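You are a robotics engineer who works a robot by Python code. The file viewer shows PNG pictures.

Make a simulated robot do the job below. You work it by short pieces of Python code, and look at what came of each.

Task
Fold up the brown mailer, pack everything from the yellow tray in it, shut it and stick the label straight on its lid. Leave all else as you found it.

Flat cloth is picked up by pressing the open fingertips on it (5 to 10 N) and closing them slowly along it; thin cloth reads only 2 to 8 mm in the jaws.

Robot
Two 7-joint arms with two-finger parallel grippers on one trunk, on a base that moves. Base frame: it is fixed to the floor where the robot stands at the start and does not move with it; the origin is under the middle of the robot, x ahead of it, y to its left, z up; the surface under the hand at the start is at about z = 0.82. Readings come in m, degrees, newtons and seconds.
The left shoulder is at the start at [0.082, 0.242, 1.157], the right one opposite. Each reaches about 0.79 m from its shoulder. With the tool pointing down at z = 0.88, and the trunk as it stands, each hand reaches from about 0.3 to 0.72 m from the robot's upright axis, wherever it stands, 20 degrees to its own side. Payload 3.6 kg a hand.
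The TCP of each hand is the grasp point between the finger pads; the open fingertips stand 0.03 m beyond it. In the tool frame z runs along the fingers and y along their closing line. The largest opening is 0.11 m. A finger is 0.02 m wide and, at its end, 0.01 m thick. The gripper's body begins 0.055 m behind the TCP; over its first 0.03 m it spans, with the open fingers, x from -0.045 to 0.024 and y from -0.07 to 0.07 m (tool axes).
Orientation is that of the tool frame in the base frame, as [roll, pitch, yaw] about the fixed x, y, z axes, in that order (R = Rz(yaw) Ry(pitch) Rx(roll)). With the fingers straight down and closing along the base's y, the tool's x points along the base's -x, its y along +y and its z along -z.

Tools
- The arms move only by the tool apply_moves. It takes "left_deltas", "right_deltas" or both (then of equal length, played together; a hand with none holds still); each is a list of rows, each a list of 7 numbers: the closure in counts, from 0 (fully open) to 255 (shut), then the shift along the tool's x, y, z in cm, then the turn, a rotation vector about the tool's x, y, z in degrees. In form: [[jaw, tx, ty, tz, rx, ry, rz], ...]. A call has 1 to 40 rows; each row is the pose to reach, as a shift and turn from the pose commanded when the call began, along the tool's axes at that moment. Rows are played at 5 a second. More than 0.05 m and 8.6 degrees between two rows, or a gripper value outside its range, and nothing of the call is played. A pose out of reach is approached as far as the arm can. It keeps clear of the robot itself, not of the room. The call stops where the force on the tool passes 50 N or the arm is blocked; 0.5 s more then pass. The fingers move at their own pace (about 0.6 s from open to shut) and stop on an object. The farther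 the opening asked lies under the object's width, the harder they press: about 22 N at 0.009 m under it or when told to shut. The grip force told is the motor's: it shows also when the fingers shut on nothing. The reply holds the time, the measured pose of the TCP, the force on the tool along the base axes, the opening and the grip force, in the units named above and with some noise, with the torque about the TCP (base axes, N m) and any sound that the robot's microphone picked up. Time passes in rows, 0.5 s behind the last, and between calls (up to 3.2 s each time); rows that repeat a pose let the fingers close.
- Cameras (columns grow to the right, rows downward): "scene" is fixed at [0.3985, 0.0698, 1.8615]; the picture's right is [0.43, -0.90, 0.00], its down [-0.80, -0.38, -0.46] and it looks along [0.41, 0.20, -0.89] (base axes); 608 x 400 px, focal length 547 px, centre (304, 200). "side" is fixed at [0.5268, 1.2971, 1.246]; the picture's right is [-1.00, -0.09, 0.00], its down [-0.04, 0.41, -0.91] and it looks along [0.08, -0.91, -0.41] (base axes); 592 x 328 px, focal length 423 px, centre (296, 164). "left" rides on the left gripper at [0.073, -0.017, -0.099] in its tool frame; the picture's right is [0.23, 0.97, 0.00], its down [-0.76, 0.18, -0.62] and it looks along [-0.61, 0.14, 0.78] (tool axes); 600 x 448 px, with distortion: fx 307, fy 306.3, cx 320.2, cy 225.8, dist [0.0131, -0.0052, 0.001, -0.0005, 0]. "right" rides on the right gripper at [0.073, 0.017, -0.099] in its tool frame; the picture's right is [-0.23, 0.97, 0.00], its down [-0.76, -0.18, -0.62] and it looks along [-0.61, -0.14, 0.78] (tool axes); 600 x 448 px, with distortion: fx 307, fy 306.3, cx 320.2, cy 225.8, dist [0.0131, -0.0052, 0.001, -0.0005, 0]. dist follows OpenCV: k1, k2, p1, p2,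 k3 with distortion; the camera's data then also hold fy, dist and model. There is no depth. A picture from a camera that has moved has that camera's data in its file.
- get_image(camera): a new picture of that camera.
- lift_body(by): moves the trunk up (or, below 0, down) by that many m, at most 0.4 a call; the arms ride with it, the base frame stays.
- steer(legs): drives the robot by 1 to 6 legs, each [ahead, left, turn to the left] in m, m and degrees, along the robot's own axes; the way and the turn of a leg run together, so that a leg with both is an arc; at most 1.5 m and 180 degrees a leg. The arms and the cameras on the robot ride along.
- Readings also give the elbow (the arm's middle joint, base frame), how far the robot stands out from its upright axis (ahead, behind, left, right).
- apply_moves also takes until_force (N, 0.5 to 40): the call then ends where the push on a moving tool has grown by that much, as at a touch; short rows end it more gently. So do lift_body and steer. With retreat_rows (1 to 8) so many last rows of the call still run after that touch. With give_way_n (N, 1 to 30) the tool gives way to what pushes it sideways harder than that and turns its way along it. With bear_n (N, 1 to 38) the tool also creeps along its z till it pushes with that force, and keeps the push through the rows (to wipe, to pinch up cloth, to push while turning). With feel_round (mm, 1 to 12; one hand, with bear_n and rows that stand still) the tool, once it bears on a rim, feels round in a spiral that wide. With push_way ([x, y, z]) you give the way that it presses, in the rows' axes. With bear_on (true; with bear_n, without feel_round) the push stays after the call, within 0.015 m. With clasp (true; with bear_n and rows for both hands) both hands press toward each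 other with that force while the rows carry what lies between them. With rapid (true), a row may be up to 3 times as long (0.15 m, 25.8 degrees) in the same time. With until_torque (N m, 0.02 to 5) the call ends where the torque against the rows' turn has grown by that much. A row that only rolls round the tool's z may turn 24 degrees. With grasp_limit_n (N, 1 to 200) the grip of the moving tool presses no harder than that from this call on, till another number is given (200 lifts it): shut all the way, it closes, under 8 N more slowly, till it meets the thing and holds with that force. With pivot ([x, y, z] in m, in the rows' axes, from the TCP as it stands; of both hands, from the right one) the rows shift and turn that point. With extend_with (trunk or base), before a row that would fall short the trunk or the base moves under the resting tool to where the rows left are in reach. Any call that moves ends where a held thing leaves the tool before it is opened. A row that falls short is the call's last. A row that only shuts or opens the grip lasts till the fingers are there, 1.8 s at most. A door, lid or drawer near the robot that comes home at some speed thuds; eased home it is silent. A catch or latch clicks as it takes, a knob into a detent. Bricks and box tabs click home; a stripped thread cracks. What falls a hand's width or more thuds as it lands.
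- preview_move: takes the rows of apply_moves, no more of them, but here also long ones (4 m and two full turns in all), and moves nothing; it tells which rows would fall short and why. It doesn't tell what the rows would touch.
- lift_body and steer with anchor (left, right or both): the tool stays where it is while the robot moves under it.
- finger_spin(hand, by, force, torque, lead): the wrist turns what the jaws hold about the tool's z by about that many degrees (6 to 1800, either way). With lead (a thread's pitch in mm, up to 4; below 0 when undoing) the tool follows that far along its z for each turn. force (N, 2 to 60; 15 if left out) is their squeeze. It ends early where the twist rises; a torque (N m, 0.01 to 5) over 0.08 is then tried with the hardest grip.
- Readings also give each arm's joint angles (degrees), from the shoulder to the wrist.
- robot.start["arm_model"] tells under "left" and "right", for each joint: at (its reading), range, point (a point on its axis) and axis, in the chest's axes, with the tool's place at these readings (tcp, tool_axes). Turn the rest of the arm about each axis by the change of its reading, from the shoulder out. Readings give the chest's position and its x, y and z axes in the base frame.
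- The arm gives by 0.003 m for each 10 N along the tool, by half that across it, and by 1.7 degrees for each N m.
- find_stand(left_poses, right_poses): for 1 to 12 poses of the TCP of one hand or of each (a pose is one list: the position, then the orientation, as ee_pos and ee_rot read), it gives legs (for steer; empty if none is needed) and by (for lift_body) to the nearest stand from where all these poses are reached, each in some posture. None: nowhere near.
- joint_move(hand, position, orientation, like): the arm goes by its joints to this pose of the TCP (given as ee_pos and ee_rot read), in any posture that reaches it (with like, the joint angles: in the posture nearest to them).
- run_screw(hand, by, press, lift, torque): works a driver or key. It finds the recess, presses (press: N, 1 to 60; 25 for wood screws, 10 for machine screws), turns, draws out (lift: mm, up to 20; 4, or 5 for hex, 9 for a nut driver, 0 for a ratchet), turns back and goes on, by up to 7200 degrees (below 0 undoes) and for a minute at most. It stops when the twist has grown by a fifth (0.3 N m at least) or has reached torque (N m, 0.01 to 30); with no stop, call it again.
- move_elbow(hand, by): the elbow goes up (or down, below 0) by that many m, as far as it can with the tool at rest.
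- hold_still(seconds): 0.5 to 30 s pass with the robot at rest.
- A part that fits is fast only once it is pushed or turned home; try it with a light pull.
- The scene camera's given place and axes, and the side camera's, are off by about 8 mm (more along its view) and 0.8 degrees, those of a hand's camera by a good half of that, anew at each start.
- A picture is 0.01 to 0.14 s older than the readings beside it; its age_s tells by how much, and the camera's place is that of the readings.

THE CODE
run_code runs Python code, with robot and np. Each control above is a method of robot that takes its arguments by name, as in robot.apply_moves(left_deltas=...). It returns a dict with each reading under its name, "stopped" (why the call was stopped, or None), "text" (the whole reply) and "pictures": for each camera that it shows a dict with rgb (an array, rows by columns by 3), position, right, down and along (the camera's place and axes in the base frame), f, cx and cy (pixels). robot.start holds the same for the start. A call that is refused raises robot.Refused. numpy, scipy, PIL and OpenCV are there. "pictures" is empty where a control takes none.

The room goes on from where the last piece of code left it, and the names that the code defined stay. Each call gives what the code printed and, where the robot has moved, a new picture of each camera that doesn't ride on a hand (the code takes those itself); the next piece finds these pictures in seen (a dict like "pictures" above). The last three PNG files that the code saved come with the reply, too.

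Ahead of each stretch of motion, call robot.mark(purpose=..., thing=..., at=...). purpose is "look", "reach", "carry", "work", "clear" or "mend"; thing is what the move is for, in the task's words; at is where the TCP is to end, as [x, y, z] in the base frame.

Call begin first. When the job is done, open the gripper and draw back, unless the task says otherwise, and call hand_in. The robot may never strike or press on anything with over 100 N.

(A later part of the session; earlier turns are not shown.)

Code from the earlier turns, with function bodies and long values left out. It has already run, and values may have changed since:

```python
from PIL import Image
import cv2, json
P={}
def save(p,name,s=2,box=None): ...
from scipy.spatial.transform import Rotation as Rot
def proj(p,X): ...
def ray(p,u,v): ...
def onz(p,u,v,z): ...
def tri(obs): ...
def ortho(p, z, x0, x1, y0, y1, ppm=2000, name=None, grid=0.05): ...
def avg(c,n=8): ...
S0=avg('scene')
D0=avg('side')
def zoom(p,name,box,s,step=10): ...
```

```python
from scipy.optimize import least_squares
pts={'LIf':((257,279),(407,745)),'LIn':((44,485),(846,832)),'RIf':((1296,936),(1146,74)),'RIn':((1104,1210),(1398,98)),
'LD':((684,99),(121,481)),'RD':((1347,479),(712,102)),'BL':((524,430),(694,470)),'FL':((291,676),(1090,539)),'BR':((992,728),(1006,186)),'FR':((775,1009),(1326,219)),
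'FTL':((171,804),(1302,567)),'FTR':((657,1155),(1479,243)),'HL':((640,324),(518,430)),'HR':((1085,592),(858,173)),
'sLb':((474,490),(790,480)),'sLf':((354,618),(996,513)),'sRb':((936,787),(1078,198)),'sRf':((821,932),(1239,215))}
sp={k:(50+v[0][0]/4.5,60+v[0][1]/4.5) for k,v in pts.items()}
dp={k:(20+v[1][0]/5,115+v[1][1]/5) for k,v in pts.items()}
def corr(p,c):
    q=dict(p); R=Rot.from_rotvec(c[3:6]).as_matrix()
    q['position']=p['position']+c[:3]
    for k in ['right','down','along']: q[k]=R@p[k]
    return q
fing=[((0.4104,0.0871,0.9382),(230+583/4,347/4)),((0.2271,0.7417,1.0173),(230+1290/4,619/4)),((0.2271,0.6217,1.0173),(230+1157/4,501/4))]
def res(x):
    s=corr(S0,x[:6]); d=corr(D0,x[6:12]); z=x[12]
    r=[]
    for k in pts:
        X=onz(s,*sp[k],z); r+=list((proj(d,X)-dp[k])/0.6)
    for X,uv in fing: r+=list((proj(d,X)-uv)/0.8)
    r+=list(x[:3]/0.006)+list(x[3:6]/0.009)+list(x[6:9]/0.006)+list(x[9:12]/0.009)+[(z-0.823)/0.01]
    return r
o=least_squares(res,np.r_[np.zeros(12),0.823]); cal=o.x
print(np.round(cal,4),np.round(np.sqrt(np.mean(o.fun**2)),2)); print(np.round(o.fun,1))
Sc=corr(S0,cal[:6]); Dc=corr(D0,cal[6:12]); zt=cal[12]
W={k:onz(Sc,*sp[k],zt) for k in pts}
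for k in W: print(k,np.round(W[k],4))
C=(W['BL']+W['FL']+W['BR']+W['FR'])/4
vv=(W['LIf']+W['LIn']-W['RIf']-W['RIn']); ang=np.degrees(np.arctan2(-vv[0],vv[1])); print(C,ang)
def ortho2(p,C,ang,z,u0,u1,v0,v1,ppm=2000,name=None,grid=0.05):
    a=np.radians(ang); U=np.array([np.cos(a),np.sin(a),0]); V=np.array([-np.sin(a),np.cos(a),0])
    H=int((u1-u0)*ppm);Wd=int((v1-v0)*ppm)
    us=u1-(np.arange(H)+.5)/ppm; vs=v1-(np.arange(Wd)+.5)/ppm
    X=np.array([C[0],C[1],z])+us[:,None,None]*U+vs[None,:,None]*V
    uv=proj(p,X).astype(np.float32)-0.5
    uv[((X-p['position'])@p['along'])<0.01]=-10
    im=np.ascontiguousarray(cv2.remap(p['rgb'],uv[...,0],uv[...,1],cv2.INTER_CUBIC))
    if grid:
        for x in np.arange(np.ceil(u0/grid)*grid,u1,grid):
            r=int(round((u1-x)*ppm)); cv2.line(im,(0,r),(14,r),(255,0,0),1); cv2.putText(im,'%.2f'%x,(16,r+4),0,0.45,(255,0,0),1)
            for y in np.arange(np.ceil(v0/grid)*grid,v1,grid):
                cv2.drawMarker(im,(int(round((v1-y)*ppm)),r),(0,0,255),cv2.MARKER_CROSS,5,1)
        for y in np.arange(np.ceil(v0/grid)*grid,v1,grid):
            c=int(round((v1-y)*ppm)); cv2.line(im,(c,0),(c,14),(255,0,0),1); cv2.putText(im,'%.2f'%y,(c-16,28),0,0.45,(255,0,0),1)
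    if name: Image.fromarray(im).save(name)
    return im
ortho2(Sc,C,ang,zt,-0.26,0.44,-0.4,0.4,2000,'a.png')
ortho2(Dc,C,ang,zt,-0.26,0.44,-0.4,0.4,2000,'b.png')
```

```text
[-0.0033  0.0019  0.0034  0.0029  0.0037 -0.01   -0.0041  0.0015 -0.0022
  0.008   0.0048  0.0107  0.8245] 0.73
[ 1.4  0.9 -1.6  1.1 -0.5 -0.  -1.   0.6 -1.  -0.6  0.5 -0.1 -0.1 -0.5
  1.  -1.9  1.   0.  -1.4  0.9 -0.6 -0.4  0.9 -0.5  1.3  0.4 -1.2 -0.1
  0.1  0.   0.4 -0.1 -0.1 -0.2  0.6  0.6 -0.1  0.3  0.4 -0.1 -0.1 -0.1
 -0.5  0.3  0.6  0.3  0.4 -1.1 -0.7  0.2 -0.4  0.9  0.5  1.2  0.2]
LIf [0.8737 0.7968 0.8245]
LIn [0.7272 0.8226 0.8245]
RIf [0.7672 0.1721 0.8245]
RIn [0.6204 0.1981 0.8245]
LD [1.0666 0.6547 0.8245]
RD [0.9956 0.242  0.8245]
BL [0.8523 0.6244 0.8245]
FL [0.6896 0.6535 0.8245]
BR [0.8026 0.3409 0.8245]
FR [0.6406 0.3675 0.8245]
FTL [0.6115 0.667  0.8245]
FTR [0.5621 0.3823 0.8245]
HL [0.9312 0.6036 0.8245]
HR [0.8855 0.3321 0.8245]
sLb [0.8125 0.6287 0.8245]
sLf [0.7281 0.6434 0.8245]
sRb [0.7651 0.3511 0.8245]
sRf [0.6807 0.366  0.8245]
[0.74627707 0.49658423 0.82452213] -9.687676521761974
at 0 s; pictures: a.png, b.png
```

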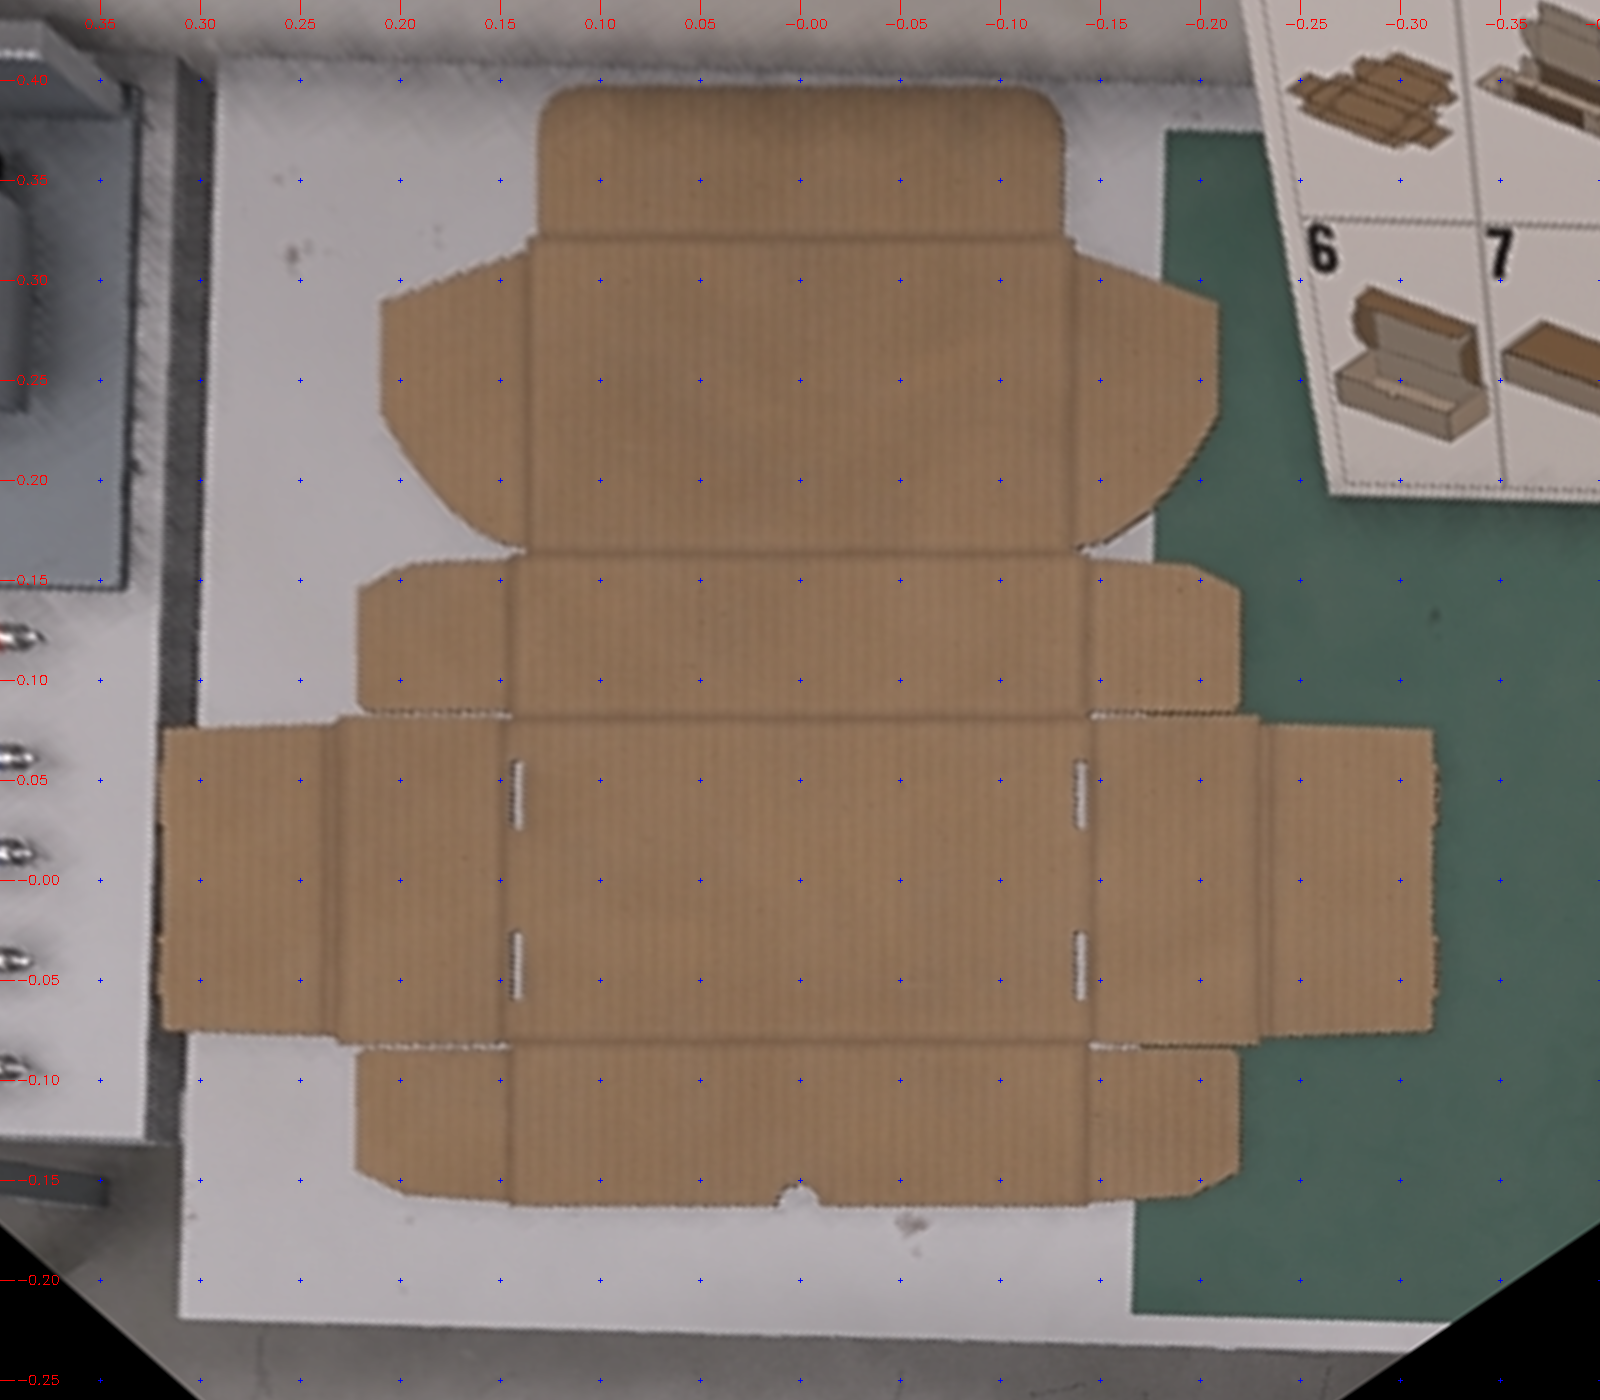

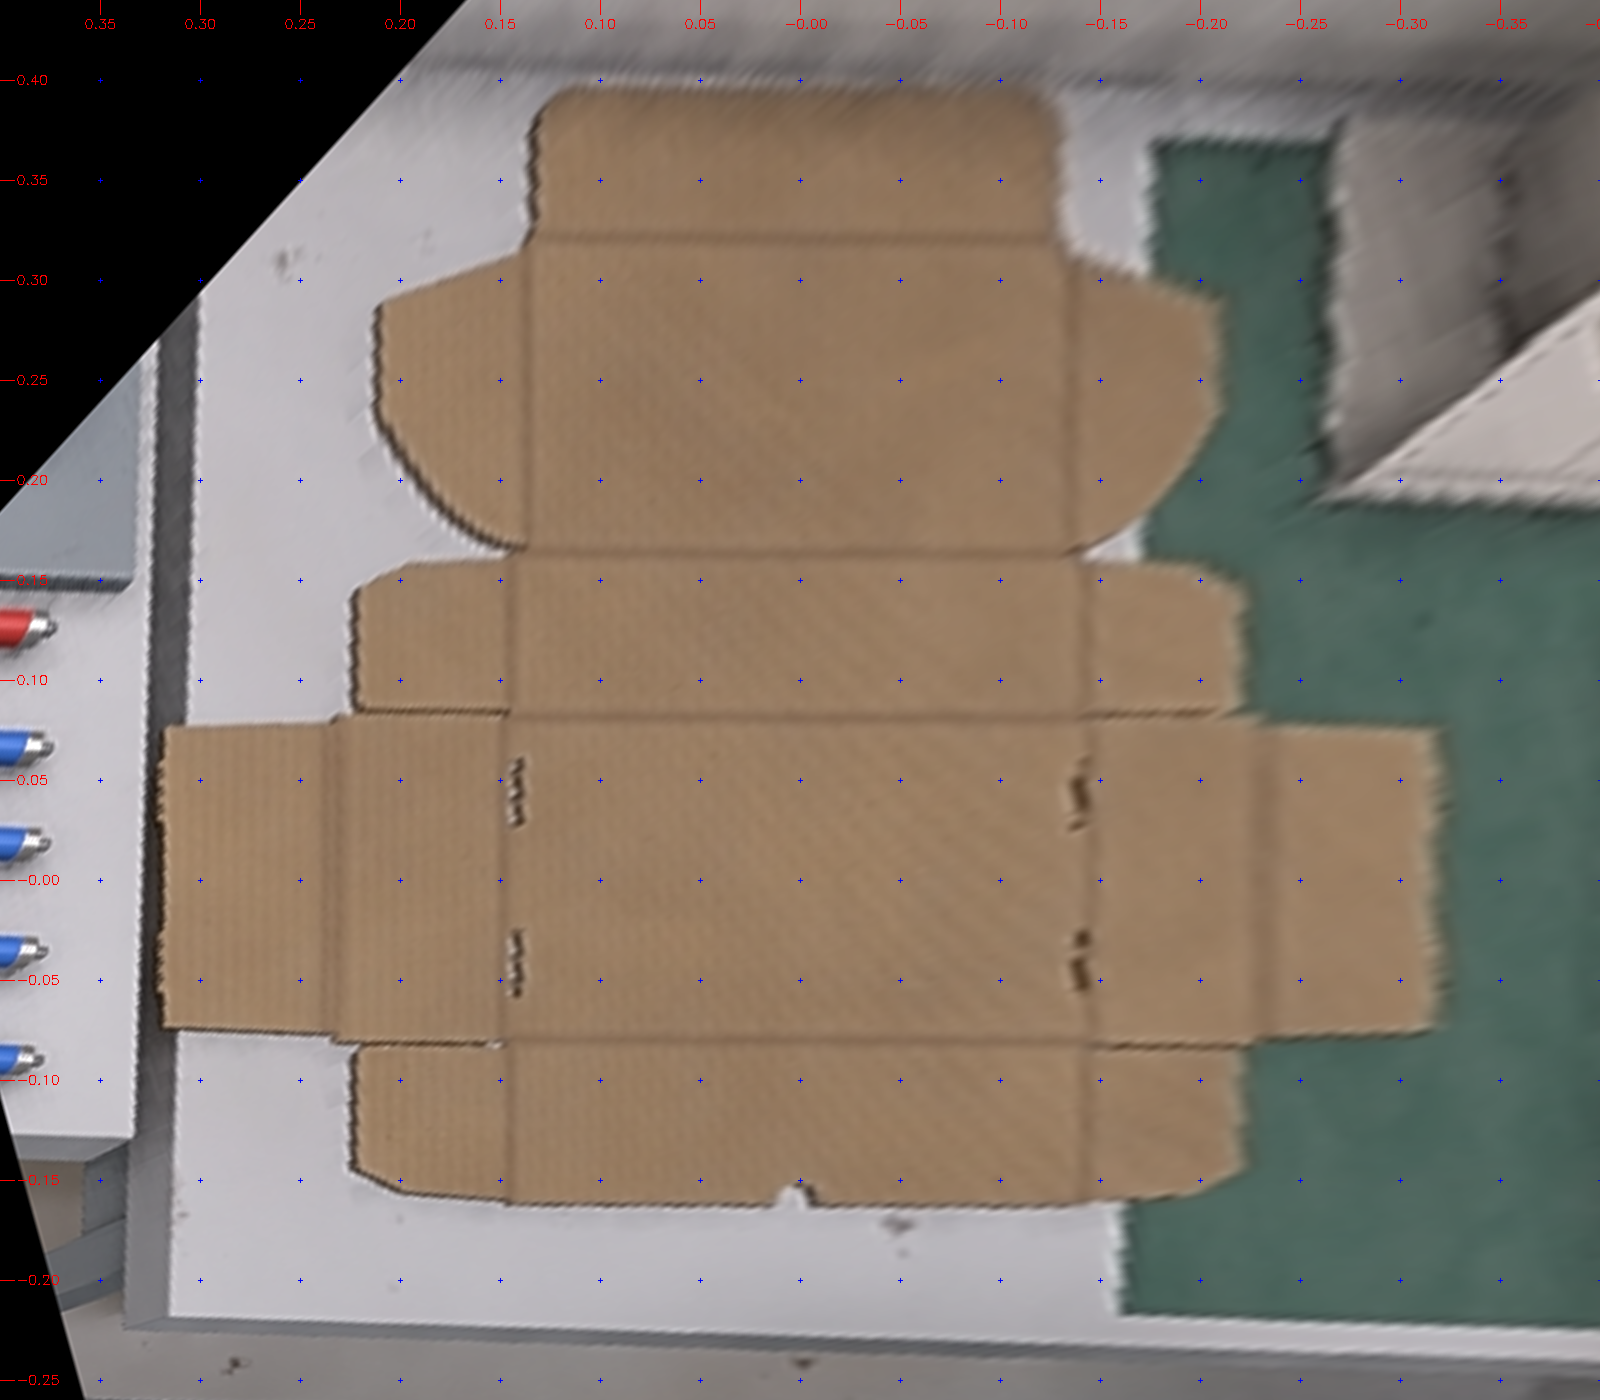

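```python
AM=robot.start['arm_model']
def fk_chest(h,q,full=False):
    m=AM[h]; R=np.eye(3); t=np.zeros(3); pts_=[]
    for i in range(7):
        p=np.array(m['point'][i]); a=np.array(m['axis'][i]); a=a/np.linalg.norm(a)
        pts_.append(R@p+t)
        Ri=Rot.from_rotvec(a*np.radians(q[i]-m['at'][i])).as_matrix()
        t=R@(p-Ri@p)+t; R=R@Ri
    T=np.array(m['tool_axes']).T
    if full: return R@np.array(m['tcp'])+t,R@T,pts_
    return R@np.array(m['tcp'])+t,R@T
st=robot.start
def chest(r): return np.array(r['chest position']),np.array(r['chest axes']).T
def RM(e): return Rot.from_euler('xyz',e,degrees=True).as_matrix()
cp,cR=chest(st)
for h in ['left','right']:
    p,R=fk_chest(h,st[h+'_joint angles']); print(cp+cR@p,st[h+'_ee_pos']); print(np.round(cR@R,3))
def ik(h,p,R,q0,ch,w=0.0005):
    cp,cR=ch; pc=cR.T@(np.array(p)-cp); Rc=cR.T@R
    rg=np.array(AM[h]['range']); q0=np.clip(q0,rg[:,0]+1.01,rg[:,1]-1.01)
    def f(q):
        a,B=fk_chest(h,q); return np.r_[(a-pc)*100,Rot.from_matrix(Rc.T@B).as_rotvec()*20,(q-q0)*w]
    o=least_squares(f,q0,bounds=(rg[:,0]+1,rg[:,1]-1),max_nfev=60)
    return o.x,np.linalg.norm(o.fun[:6])
def Rz(a): return Rot.from_euler('z',a,degrees=True).as_matrix()
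def Ry(a): return Rot.from_euler('y',a,degrees=True).as_matrix()
def Rx(a): return Rot.from_euler('x',a,degrees=True).as_matrix()
DOWN=np.diag([-1.,1,-1])
for h,s in [('right',-1),('left',1)]:
  for pos in [(0.47,s*0.08,0.86),(0.58,s*0.2,0.86),(0.42,s*0.25,0.86)]:
    print(h,pos)
    q=np.array(st['right_joint angles']) if h=='right' else np.array(st['left_joint angles'])
    q00,e=ik(h,pos,DOWN,q,(cp,cR))
    for d in [1,-1]:
        q=q00
        for yaw in range(0,d*181,d*45):
            q,e=ik(h,pos,Rz(yaw)@DOWN,q,(cp,cR)); print('  ',yaw,np.round(q),round(e,2))
print(robot.preview_move.__doc__)
```

```text
[0.22678073 0.67660099 1.04758619] [0.2271, 0.6767, 1.0473]
[[-1.    -0.001 -0.   ]
 [-0.001  1.     0.   ]
 [ 0.     0.    -1.   ]]
[0.41141861 0.0210641  0.96836446] [0.4104, 0.0221, 0.9682]
[[-1.     0.001 -0.001]
 [ 0.001  1.     0.001]
 [ 0.001  0.001 -1.   ]]
right (0.47, -0.08, 0.86)
   0 [ 104.   21. -115.   99. -112.   78. -125.] 0.0
   45 [ 112.   17. -125.   99. -101.   67. -167.] 0.0
   90 [ 127.    4. -146.  112. -106.   36. -171.] 4.81
   135 [ 128.    3. -146.  122. -142.   36. -171.] 10.24
   180 [ 153.  -22. -146.  131. -152.   18. -171.] 15.32
   0 [ 104.   21. -115.   99. -112.   78. -125.] 0.0
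   -45 [ 101.   22. -111.   99. -116.   83.  -82.] 0.0
   -90 [  96.   24. -105.   99. -122.   88.  -39.] 0.0
   -135 [  91.   25.  -99.   99. -128.   95.    2.] 0.0
   -180 [  86.   25.  -92.   99. -136.  102.   43.] 0.0
right (0.58, -0.2, 0.86)
   0 [ 102.   28. -115.   75. -104.   80. -158.] 0.0
   45 [ 120.   19. -146.   91.  -90.   47. -171.] 4.61
   90 [ 119.   24. -146.  104. -129.   39. -171.] 10.23
   135 [ 110.   33. -146.   87. -163.   -9. -171.] 15.03
   180 [  90.    0. -146.    3. -163. -118. -139.] 8.21
   0 [ 102.   28. -115.   75. -104.   80. -158.] 0.0
   -45 [ 101.   29. -112.   75. -107.   82. -113.] 0.0
   -90 [  99.   30. -109.   75. -110.   84.  -69.] 0.0
   -135 [  96.   30. -105.   75. -114.   87.  -25.] 0.0
   -180 [  94.   31. -100.   75. -119.   91.   18.] 0.0
right (0.42, -0.25, 0.86)
   0 [ 111.   52. -125.  119. -118.   75. -134.] 0.0
   45 [ 126.   42. -146.  120. -106.   56. -171.] 0.16
   90 [ 122.   36. -146.  131. -138.   59. -171.] 7.54
   135 [ 128.   13. -146.  141. -148.   64. -171.] 16.27
   180 [ 157.  -22. -146.  143. -145.   24. -171.] 21.44
   0 [ 111.   52. -125.  119. -118.   75. -134.] 0.0
   -45 [ 106.   54. -119.  119. -122.   80.  -92.] 0.0
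   -90 [ 101.   55. -113.  119. -125.   84.  -49.] 0.0
   -135 [  96.   57. -106.  119. -128.   88.   -6.] 0.0
   -180 [  90.   57.  -99.  119. -131.   93.   36.] 0.0
left (0.47, 0.08, 0.86)
   0 [ 86. -22. 146.   3. -13. 122. 159.] 12.25
   45 [ 30. -22. -11. 101.  86. 163. 158.] 2.71
   90 [ 28. -22.  -2. 107.  84. 163. 171.] 9.47
   135 [ 32. -22.  14. 109.  81. 163. 171.] 21.99
   180 [110. -22. 146. 134.  91. 120. 171.] 24.86
   0 [ 86. -22. 146.   3. -13. 122. 159.] 12.25
   -45 [ 86. -22. 146.   3. -13. 122. 114.] 12.25
   -90 [ 86. -22. 146.   3. -13. 122.  69.] 12.25
   -135 [ 86. -22. 146.   3. -13. 122.  24.] 12.25
   -180 [ 86. -22. 146.   3. -13. 122. -21.] 12.25
left (0.58, 0.2, 0.86)
   0 [114. -22. 146.  67.  34.  67. 136.] 2.17
   45 [116. -22. 146.  73.  42.  64. 171.] 2.91
   90 [119. -22. 146.  94.  80.  58. 171.] 9.32
   135 [117. -22. 146. 108. 111.  65. 171.] 15.86
   180 [113. -22. 146. 119. 126.  84. 171.] 23.66
   0 [114. -22. 146.  67.  34.  67. 136.] 2.17
   -45 [114. -22. 146.  67.  34.  67.  91.] 2.17
   -90 [114. -22. 146.  67.  34.  67.  46.] 2.17
   -135 [114. -22. 146.  67.  34.  67.   1.] 2.17
   -180 [114. -22. 146.  67.  34.  67. -44.] 2.17
left (0.42, 0.25, 0.86)
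   0 [125. -22. 146. 114.  66.  58.  88.] 4.89
   45 [125. -22. 146. 114.  66.  58. 133.] 4.89
   90 [126. -22. 146. 117.  72.  58. 171.] 5.0
   135 [123. -22. 146. 132. 103.  67. 171.] 9.04
   180 [116. -15. 146. 143. 112.  92. 171.] 15.75
   0 [125. -22. 146. 114.  66.  58.  88.] 4.89
   -45 [125. -22. 146. 114.  66.  58.  43.] 4.88
   -90 [125. -22. 146. 114.  66.  58.  -2.] 4.88
   -135 [125. -22. 146. 114.  66.  58. -47.] 4.88
   -180 [125. -22. 146. 114.  66.  58. -92.] 4.88
None
at 0 s; pictures: none, as the robot has not moved
```

```python
rng=np.random.default_rng(0)
def ik_el(h,p,R,q0,ch,j3):
    cp,cR=ch; pc=cR.T@(np.array(p)-cp); Rc=cR.T@R
    def f(q):
        a,B=fk_chest(h,q); return np.r_[(a-pc)*100,Rot.from_matrix(Rc.T@B).as_rotvec()*20,(q[2]-j3)*0.05]
    o=least_squares(f,q0,max_nfev=60); q=(o.x+180)%360-180
    return q,np.linalg.norm(o.fun[:6])
for h,s in [('right',-1),('left',1)]:
  for pos in [(0.47,s*0.08,0.86),(0.58,s*0.25,0.86)]:
    for j3 in [-70,-90,-110]:
        for w in [(-110,80,-125),(20,-80,0)]:
            q,e=ik_el(h,pos,DOWN,np.array([100,25,j3,90,*w],float),(cp,cR),j3)
            el=cp+cR@fk_chest(h,q,True)[2][3]
            print(h,pos,np.round(q),round(e,2),np.round(el,2))
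print(robot.find_stand(right_poses=[[0.87,0.27,0.855,180,0,170],[0.63,0.45,0.855,180,0,80]],left_poses=[[0.77,0.58,0.855,180,0,170]]))
```

```text
right (0.47, -0.08, 0.86) [  69.   23.  -70.   99. -161.  125. -155.] 0.0 [ 0.34 -0.34  1.01]
right (0.47, -0.08, 0.86) [ 31. -29.  -5. 100.  59. 180.  89.] 0.9 [ 0.21 -0.09  0.91]
right (0.47, -0.08, 0.86) [  85.   25.  -90.   99. -137.  104. -138.] 0.0 [ 0.37 -0.35  1.08]
right (0.47, -0.08, 0.86) [ 30. -28.  -7. 100.  61. 180.  91.] 1.19 [ 0.21 -0.09  0.91]
right (0.47, -0.08, 0.86) [ 100.   23. -110.   99. -117.   83. -127.] 0.0 [ 0.38 -0.34  1.15]
right (0.47, -0.08, 0.86) [ 100.   23. -110.   99.  111.  -83.  101.] 0.0 [ 0.38 -0.34  1.15]
right (0.58, -0.25, 0.86) [  76.   36.  -70.   76. -146.  110. -179.] 0.0 [ 0.33 -0.4   1.06]
right (0.58, -0.25, 0.86) [  76.   36.  -70.   76.  106. -110.   73.] 0.0 [ 0.33 -0.4   1.06]
right (0.58, -0.25, 0.86) [  88.   37.  -90.   76. -127.   97. -170.] 0.0 [ 0.34 -0.41  1.1 ]
right (0.58, -0.25, 0.86) [ 88.  37. -90.  76. 112. -97.  69.] 0.0 [ 0.34 -0.41  1.1 ]
right (0.58, -0.25, 0.86) [  99.   36. -110.   76. -109.   83. -164.] 0.0 [ 0.35 -0.4   1.14]
right (0.58, -0.25, 0.86) [  99.   36. -110.   76. -109.   83. -164.] 0.0 [ 0.35 -0.4   1.14]
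left (0.47, 0.08, 0.86) [  69.   23.  -70.   99. -161.  125. -155.] 0.0 [0.34 0.34 1.01]
left (0.47, 0.08, 0.86) [ 31. -29.  -5. 100.  59. 180.  89.] 0.91 [0.21 0.09 0.91]
left (0.47, 0.08, 0.86) [  84.   25.  -90.   99. -137.  104. -138.] 0.0 [0.37 0.35 1.08]
left (0.47, 0.08, 0.86) [ 30. -28.  -7. 100.  61. 180.  90.] 1.19 [0.21 0.09 0.91]
left (0.47, 0.08, 0.86) [ 100.   23. -110.   99. -117.   83. -127.] 0.0 [0.38 0.34 1.15]
left (0.47, 0.08, 0.86) [ 100.   23. -110.   99.  111.  -83.  101.] 0.0 [0.38 0.34 1.15]
left (0.58, 0.25, 0.86) [  76.   36.  -70.   76. -146.  110. -179.] 0.0 [0.33 0.4  1.06]
left (0.58, 0.25, 0.86) [  76.   36.  -70.   76.  106. -110.   72.] 0.0 [0.33 0.4  1.06]
left (0.58, 0.25, 0.86) [  88.   37.  -90.   76. -127.   97. -170.] 0.0 [0.34 0.41 1.1 ]
left (0.58, 0.25, 0.86) [ 88.  37. -90.  76. 112. -97.  69.] 0.0 [0.34 0.41 1.1 ]
left (0.58, 0.25, 0.86) [  99.   36. -110.   76. -109.   83. -164.] 0.0 [0.35 0.4  1.15]
left (0.58, 0.25, 0.86) [  99.   36. -110.   76. -109.   83. -164.] 0.0 [0.35 0.4  1.15]
{'stopped': None, 'text': 'legs: [[0.225, 0.3, 0.0], [0.0, 0.0, 15.0]]\nby: -0.1', 'legs': [[0.225, 0.3, 0.0], [0.0, 0.0, 15.0]], 'by': -0.1, 'pictures': {}}
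at 0 s; pictures: scene, side
```

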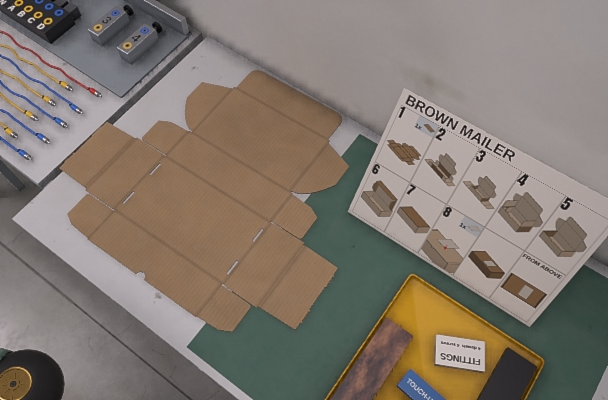

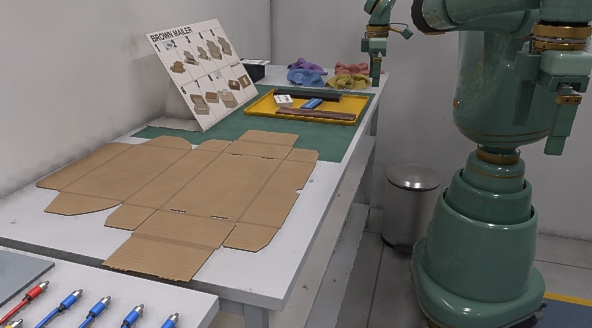

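```python
def EU(R): return Rot.from_matrix(R).as_euler('xyz',degrees=True).tolist()
def brief(r):
    print('t',r.get('time'),'stopped:',r['stopped'])
    for h in ['left','right']:
        print(' ',h,np.round(r[h+'_ee_pos'],4),np.round(r[h+'_ee_rot'],1),'F',r[h+'_wrist_force'],'T',r[h+'_ft_torque'],'op',r[h+'_opening'],'g',r[h+'_gripper_force'],'q',np.round(r[h+'_joint angles']))
    for l in r['text'].split('\n'):
        k=l.split(':')[0]
        if not any(k.startswith(x) for x in ['left_','right_','time','trunk','robot x','stands','chest']): print('  >',l)
pr=(0.43,-0.14,1.02); Rr=Rz(90)@DOWN
pl=(0.50,0.14,1.02); Rl=Rz(-90)@DOWN
qr,e=ik_el('right',pr,Rr,np.array([105,25,-100,100,111,-90,0.]),(cp,cR),-100); print(qr,e)
ql,e=ik_el('left',pl,Rl,np.array([105,25,-100,100,111,-90,0.]),(cp,cR),-100); print(ql,e)
robot.mark(purpose='reach',thing='brown mailer',at=list(pr))
r=robot.joint_move(hand='right',position=list(pr),orientation=EU(Rr),like=qr.tolist()); brief(r)
robot.mark(purpose='reach',thing='brown mailer',at=list(pl))
r=robot.joint_move(hand='left',position=list(pl),orientation=EU(Rl),like=ql.tolist()); brief(r)
print(r['text'])
```

```text
[ 117.1374982    38.19456816 -100.          116.45351969  134.26521704
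 -102.27452095   18.34344421] 9.270203418029739e-11
[ 114.70199745   33.23924    -100.           99.41783417  134.63998953
 -104.30566067    7.48127372] 5.510765173129376e-12
t 5.7 stopped: None
  left [0.2272 0.6766 1.0474] [-180.    -0.2 -180. ] F [0.0, -0.1, 1.0] T [0.01, 0.0, 0.0] op 0.1102 g 0.0 q [102.  29.  77.  90.  42. 128.  15.]
  right [ 0.4297 -0.1403  1.0196] [ 1.80e+02  1.00e-01 -9.01e+01] F [0.2, 0.4, 0.0] T [-0.02, 0.0, 0.0] op 0.1101 g 0.0 q [ 117.   38. -100.  116.  134. -102.   18.]
t 14.9 stopped: None
  left [0.4995 0.1396 1.0196] [-179.9    0.    89.9] F [0.3, 0.2, 0.1] T [0.0, 0.02, 0.02] op 0.1102 g 0.0 q [ 115.   33. -100.   99.  135. -105.    8.]
  right [ 0.4295 -0.1399  1.0199] [ 1.80e+02  1.00e-01 -9.01e+01] F [0.4, 0.1, -0.2] T [0.02, -0.02, 0.01] op 0.1101 g 0.1 q [ 118.   38. -100.  116.  135. -102.   18.]
time: 14.9
left_ee_pos: [0.4995, 0.1396, 1.0196]
left_ee_rot: [-179.9, 0.0, 89.9]
left_wrist_force: [0.3, 0.2, 0.1]
left_ft_torque: [0.0, 0.02, 0.02]
left_opening: 0.1102
left_gripper_force: 0.0
left_joint angles: [115.1, 33.1, -99.8, 99.4, 135.2, -104.7, 7.7]
left_elbow: [0.3503, 0.3881, 1.2186]
right_ee_pos: [0.4295, -0.1399, 1.0199]
right_ee_rot: [180.0, 0.1, -90.1]
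right_wrist_force: [0.4, 0.1, -0.2]
right_ft_torque: [0.02, -0.02, 0.01]
right_opening: 0.1101
right_gripper_force: 0.1
right_joint angles: [117.7, 38.3, -100.0, 116.5, 134.8, -102.3, 18.4]
right_elbow: [0.3355, -0.4139, 1.2304]
trunk travel left (down, up): [-0.273, 0.49]
robot x, y, heading: [0.0015, -0.0001, 0.1]
stands out: [0.57, 0.27, 0.455, 0.478]
chest position: [0.063, -0.0, 1.1581]
chest axes: [[0.9846, 0.0, -0.1749], [0.0, 1.0, 0.0], [0.1749, 0.0, 0.9846]]
at 15 s; pictures: scene, side
```

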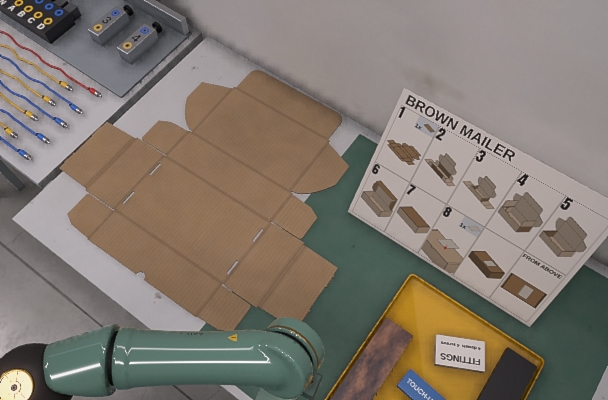

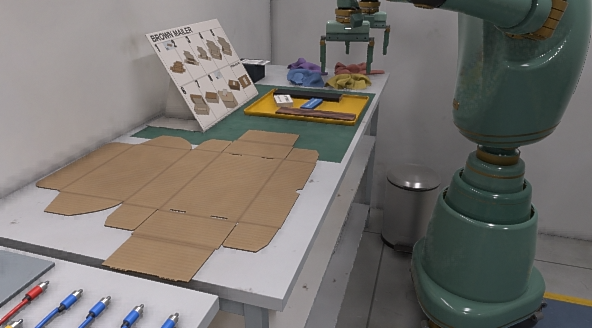

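```python
def snap(n=4):
    out={}
    for c in ['scene','side','left','right']:
        ps=[robot.get_image(camera=c) for i in range(n)]
        p=dict(ps[-1]['pictures'][c]); p['rgb']=np.mean([q['pictures'][c]['rgb'] for q in ps],0).round().astype(np.uint8)
        for k in ['position','right','down','along']: p[k]=np.mean([q['pictures'][c][k] for q in ps],0)
        out[c]=p
    return out
V1=snap(); R1=r
save(V1['left'],'a.png',2); save(V1['right'],'b.png',2)
print(robot.get_image(camera='left').keys())
```

```text
dict_keys(['stopped', 'text', 'taken', 'pictures'])
at 15 s; pictures: a.png, b.png
```

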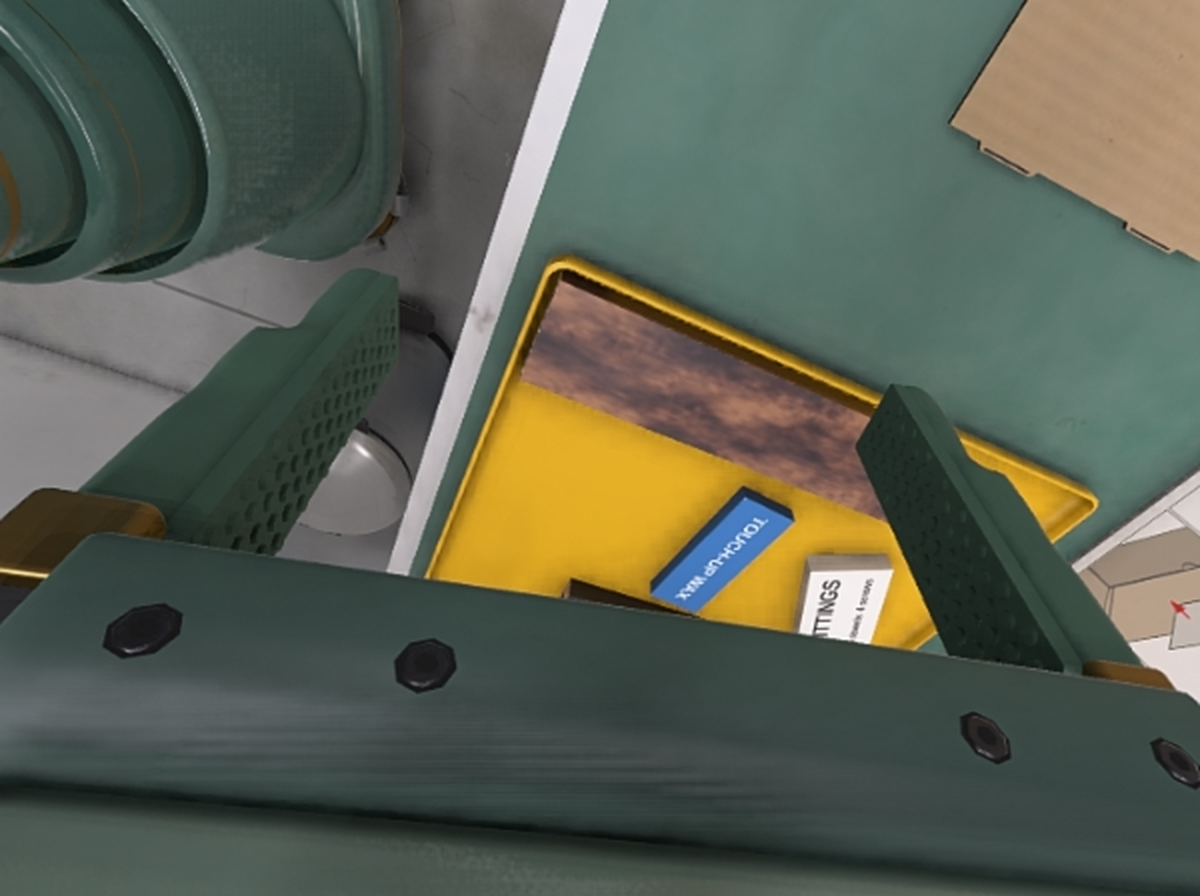

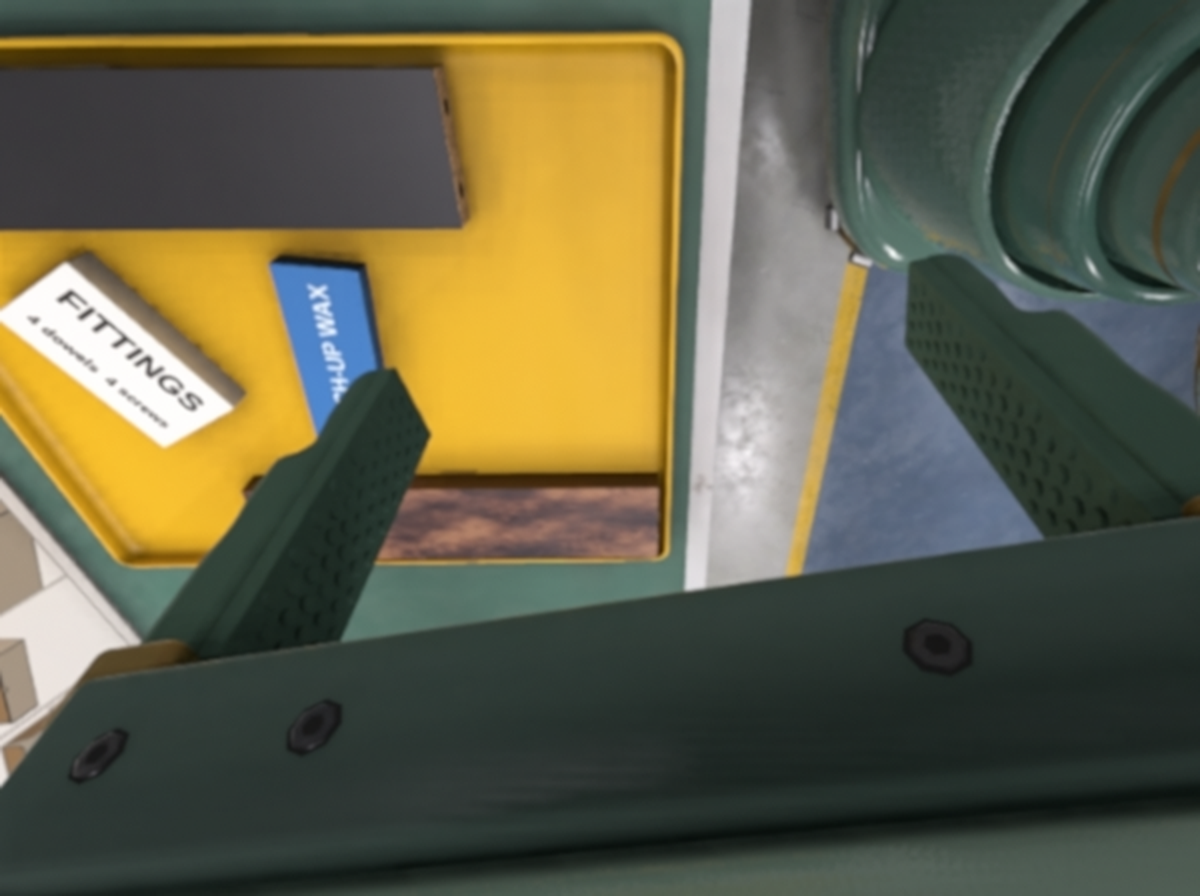

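```python
def drive_leg(r,x,y,hd):
    x0,y0,h0=r['robot x, y, heading']; th=hd-h0
    d=Rz(-(h0+th/2))@np.array([x-x0,y-y0,0]); s=np.sinc(np.radians(th)/2/np.pi)
    return [float(d[0]/s),float(d[1]/s),float(th)]
leg=drive_leg(r,0.174,0.564,-9.7); print(leg)
robot.mark(purpose='reach',thing='brown mailer',at=[0.69,0.62,1.02])
r=robot.steer(legs=[leg]); brief(r); print(r['robot x, y, heading'],r['stands out'])
V2=snap(); R2=r
save(V2['left'],'a.png',2); save(V2['right'],'b.png',2)
```

```text
[0.12484447374319838, 0.5772594588160284, -9.799999999999999]
t 18.6 stopped: None
  left [0.6896 0.6214 1.0204] [-1.797e+02  1.000e-01  8.030e+01] F [0.1, 0.0, -0.4] T [0.01, 0.0, 0.01] op 0.1102 g 0.0 q [ 115.   33. -100.   99.  135. -105.    8.]
  right [0.5737 0.3586 1.0209] [-1.799e+02  1.000e-01 -9.980e+01] F [-0.6, -0.3, -0.3] T [-0.04, 0.0, -0.01] op 0.1101 g 0.0 q [ 118.   38. -100.  116.  135. -102.   18.]
[0.1711, 0.5675, -9.6] [0.57, 0.298, 0.456, 0.478]
at 19 s; pictures: scene, side, a.png, b.png
```

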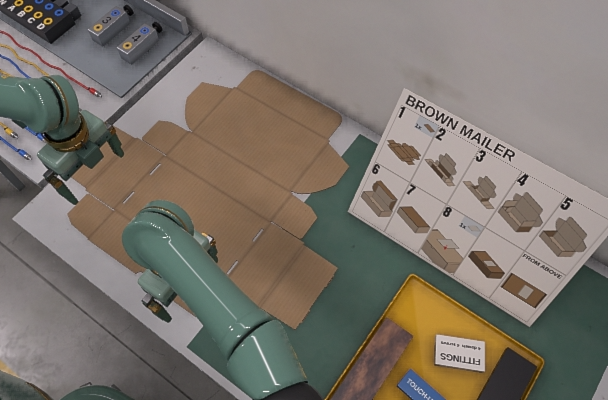

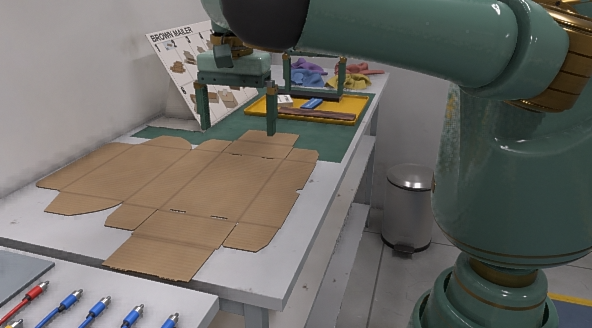

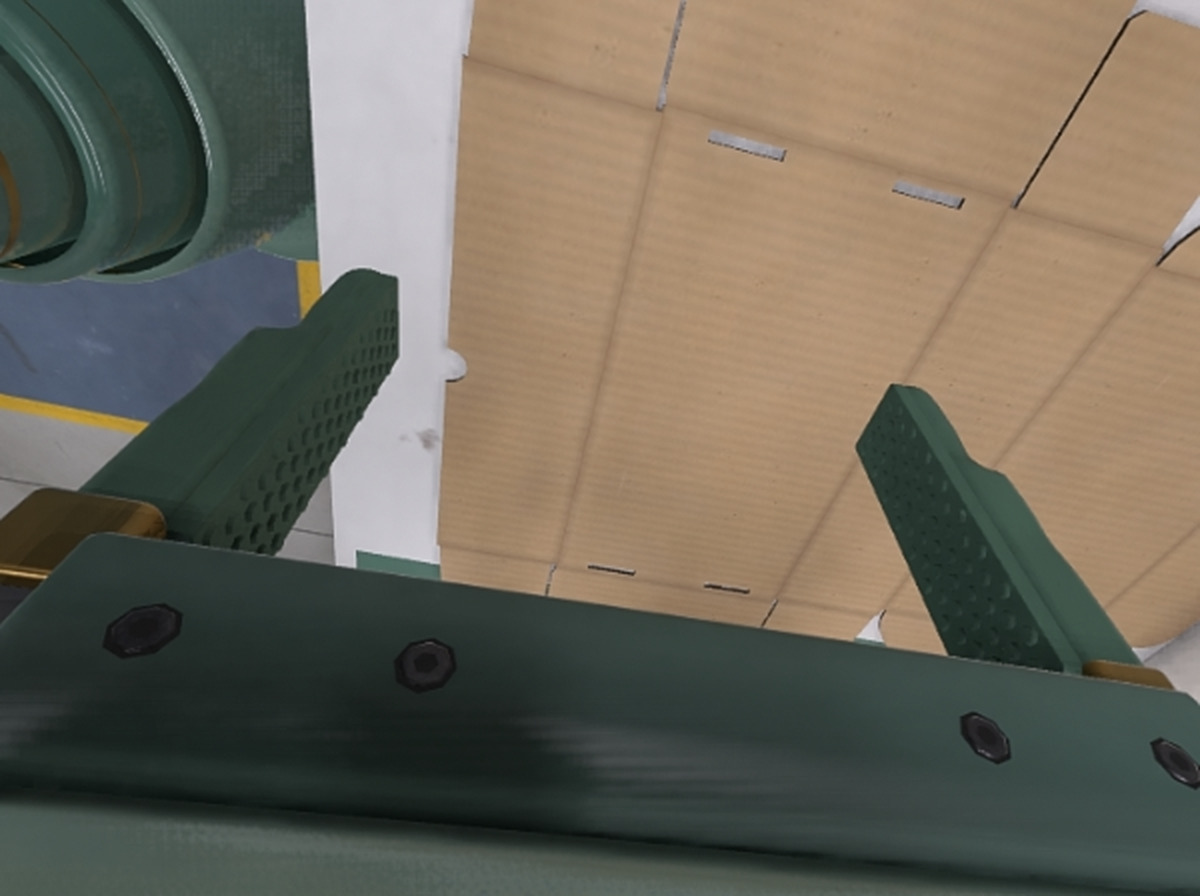

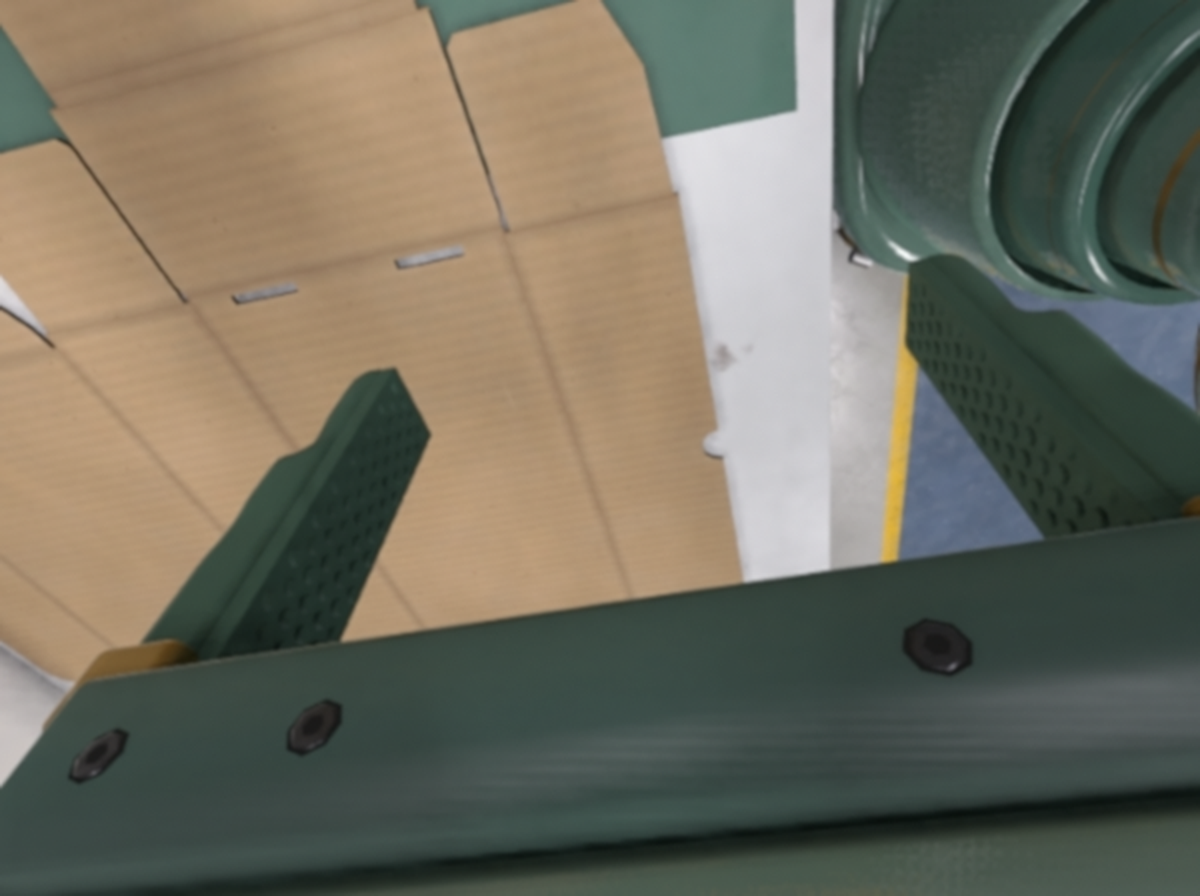

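```python
def corrL(p,c):
    # correction in the camera's own frame
    q=dict(p); B=np.array([p['right'],p['down'],p['along']]).T
    u_,s_,vt=np.linalg.svd(B); B=u_@vt
    q['position']=p['position']+B@c[:3]; B2=B@Rot.from_rotvec(c[3:6]).as_matrix()
    q['right'],q['down'],q['along']=B2.T; return q
def toolpose(r,h): return np.array(r[h+'_ee_pos']),RM(r[h+'_ee_rot'])
def camtool(h):
    s=-1 if h=='left' else 1
    p=dict(P[h]); tp,tR=toolpose(st,h)
    return p
for h in ['left','right']:
    tp,tR=toolpose(R2,h); p=V2[h]
    print(h,np.round(tR.T@(p['position']-tp),4),[np.round(tR.T@p[k],4) for k in ['right','down','along']])
    for y in [-0.055,0.055]:
        for x in [0.01,-0.01]: print(x,y,np.round(2*proj(p,tp+tR@[x,y,0.03]),1))
zoom(V2['left'],'a.png',(210,0,600,330),4)
zoom(V2['right'],'b.png',(0,0,390,300),4)
```

```text
left [ 0.0743 -0.0189 -0.0997] [array([ 0.2263,  0.974 , -0.003 ]), array([-0.7623,  0.1752, -0.623 ]), array([-0.6063,  0.1433,  0.7822])]
0.01 -0.055 [412.5 278.6]
-0.01 -0.055 [412.5 356.4]
0.01 0.055 [872.6 375.1]
-0.01 0.055 [838.3 438.1]
right [ 0.0722  0.0151 -0.098 ] [array([-0.227 ,  0.974 , -0.0018]), array([-0.7627, -0.179 , -0.6216]), array([-0.6056, -0.1397,  0.7834])]
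0.01 -0.055 [413.7 370.5]
-0.01 -0.055 [448.4 435.2]
0.01 0.055 [885.4 269.8]
-0.01 0.055 [884.1 349.9]
at 19 s; pictures: a.png, b.png
```

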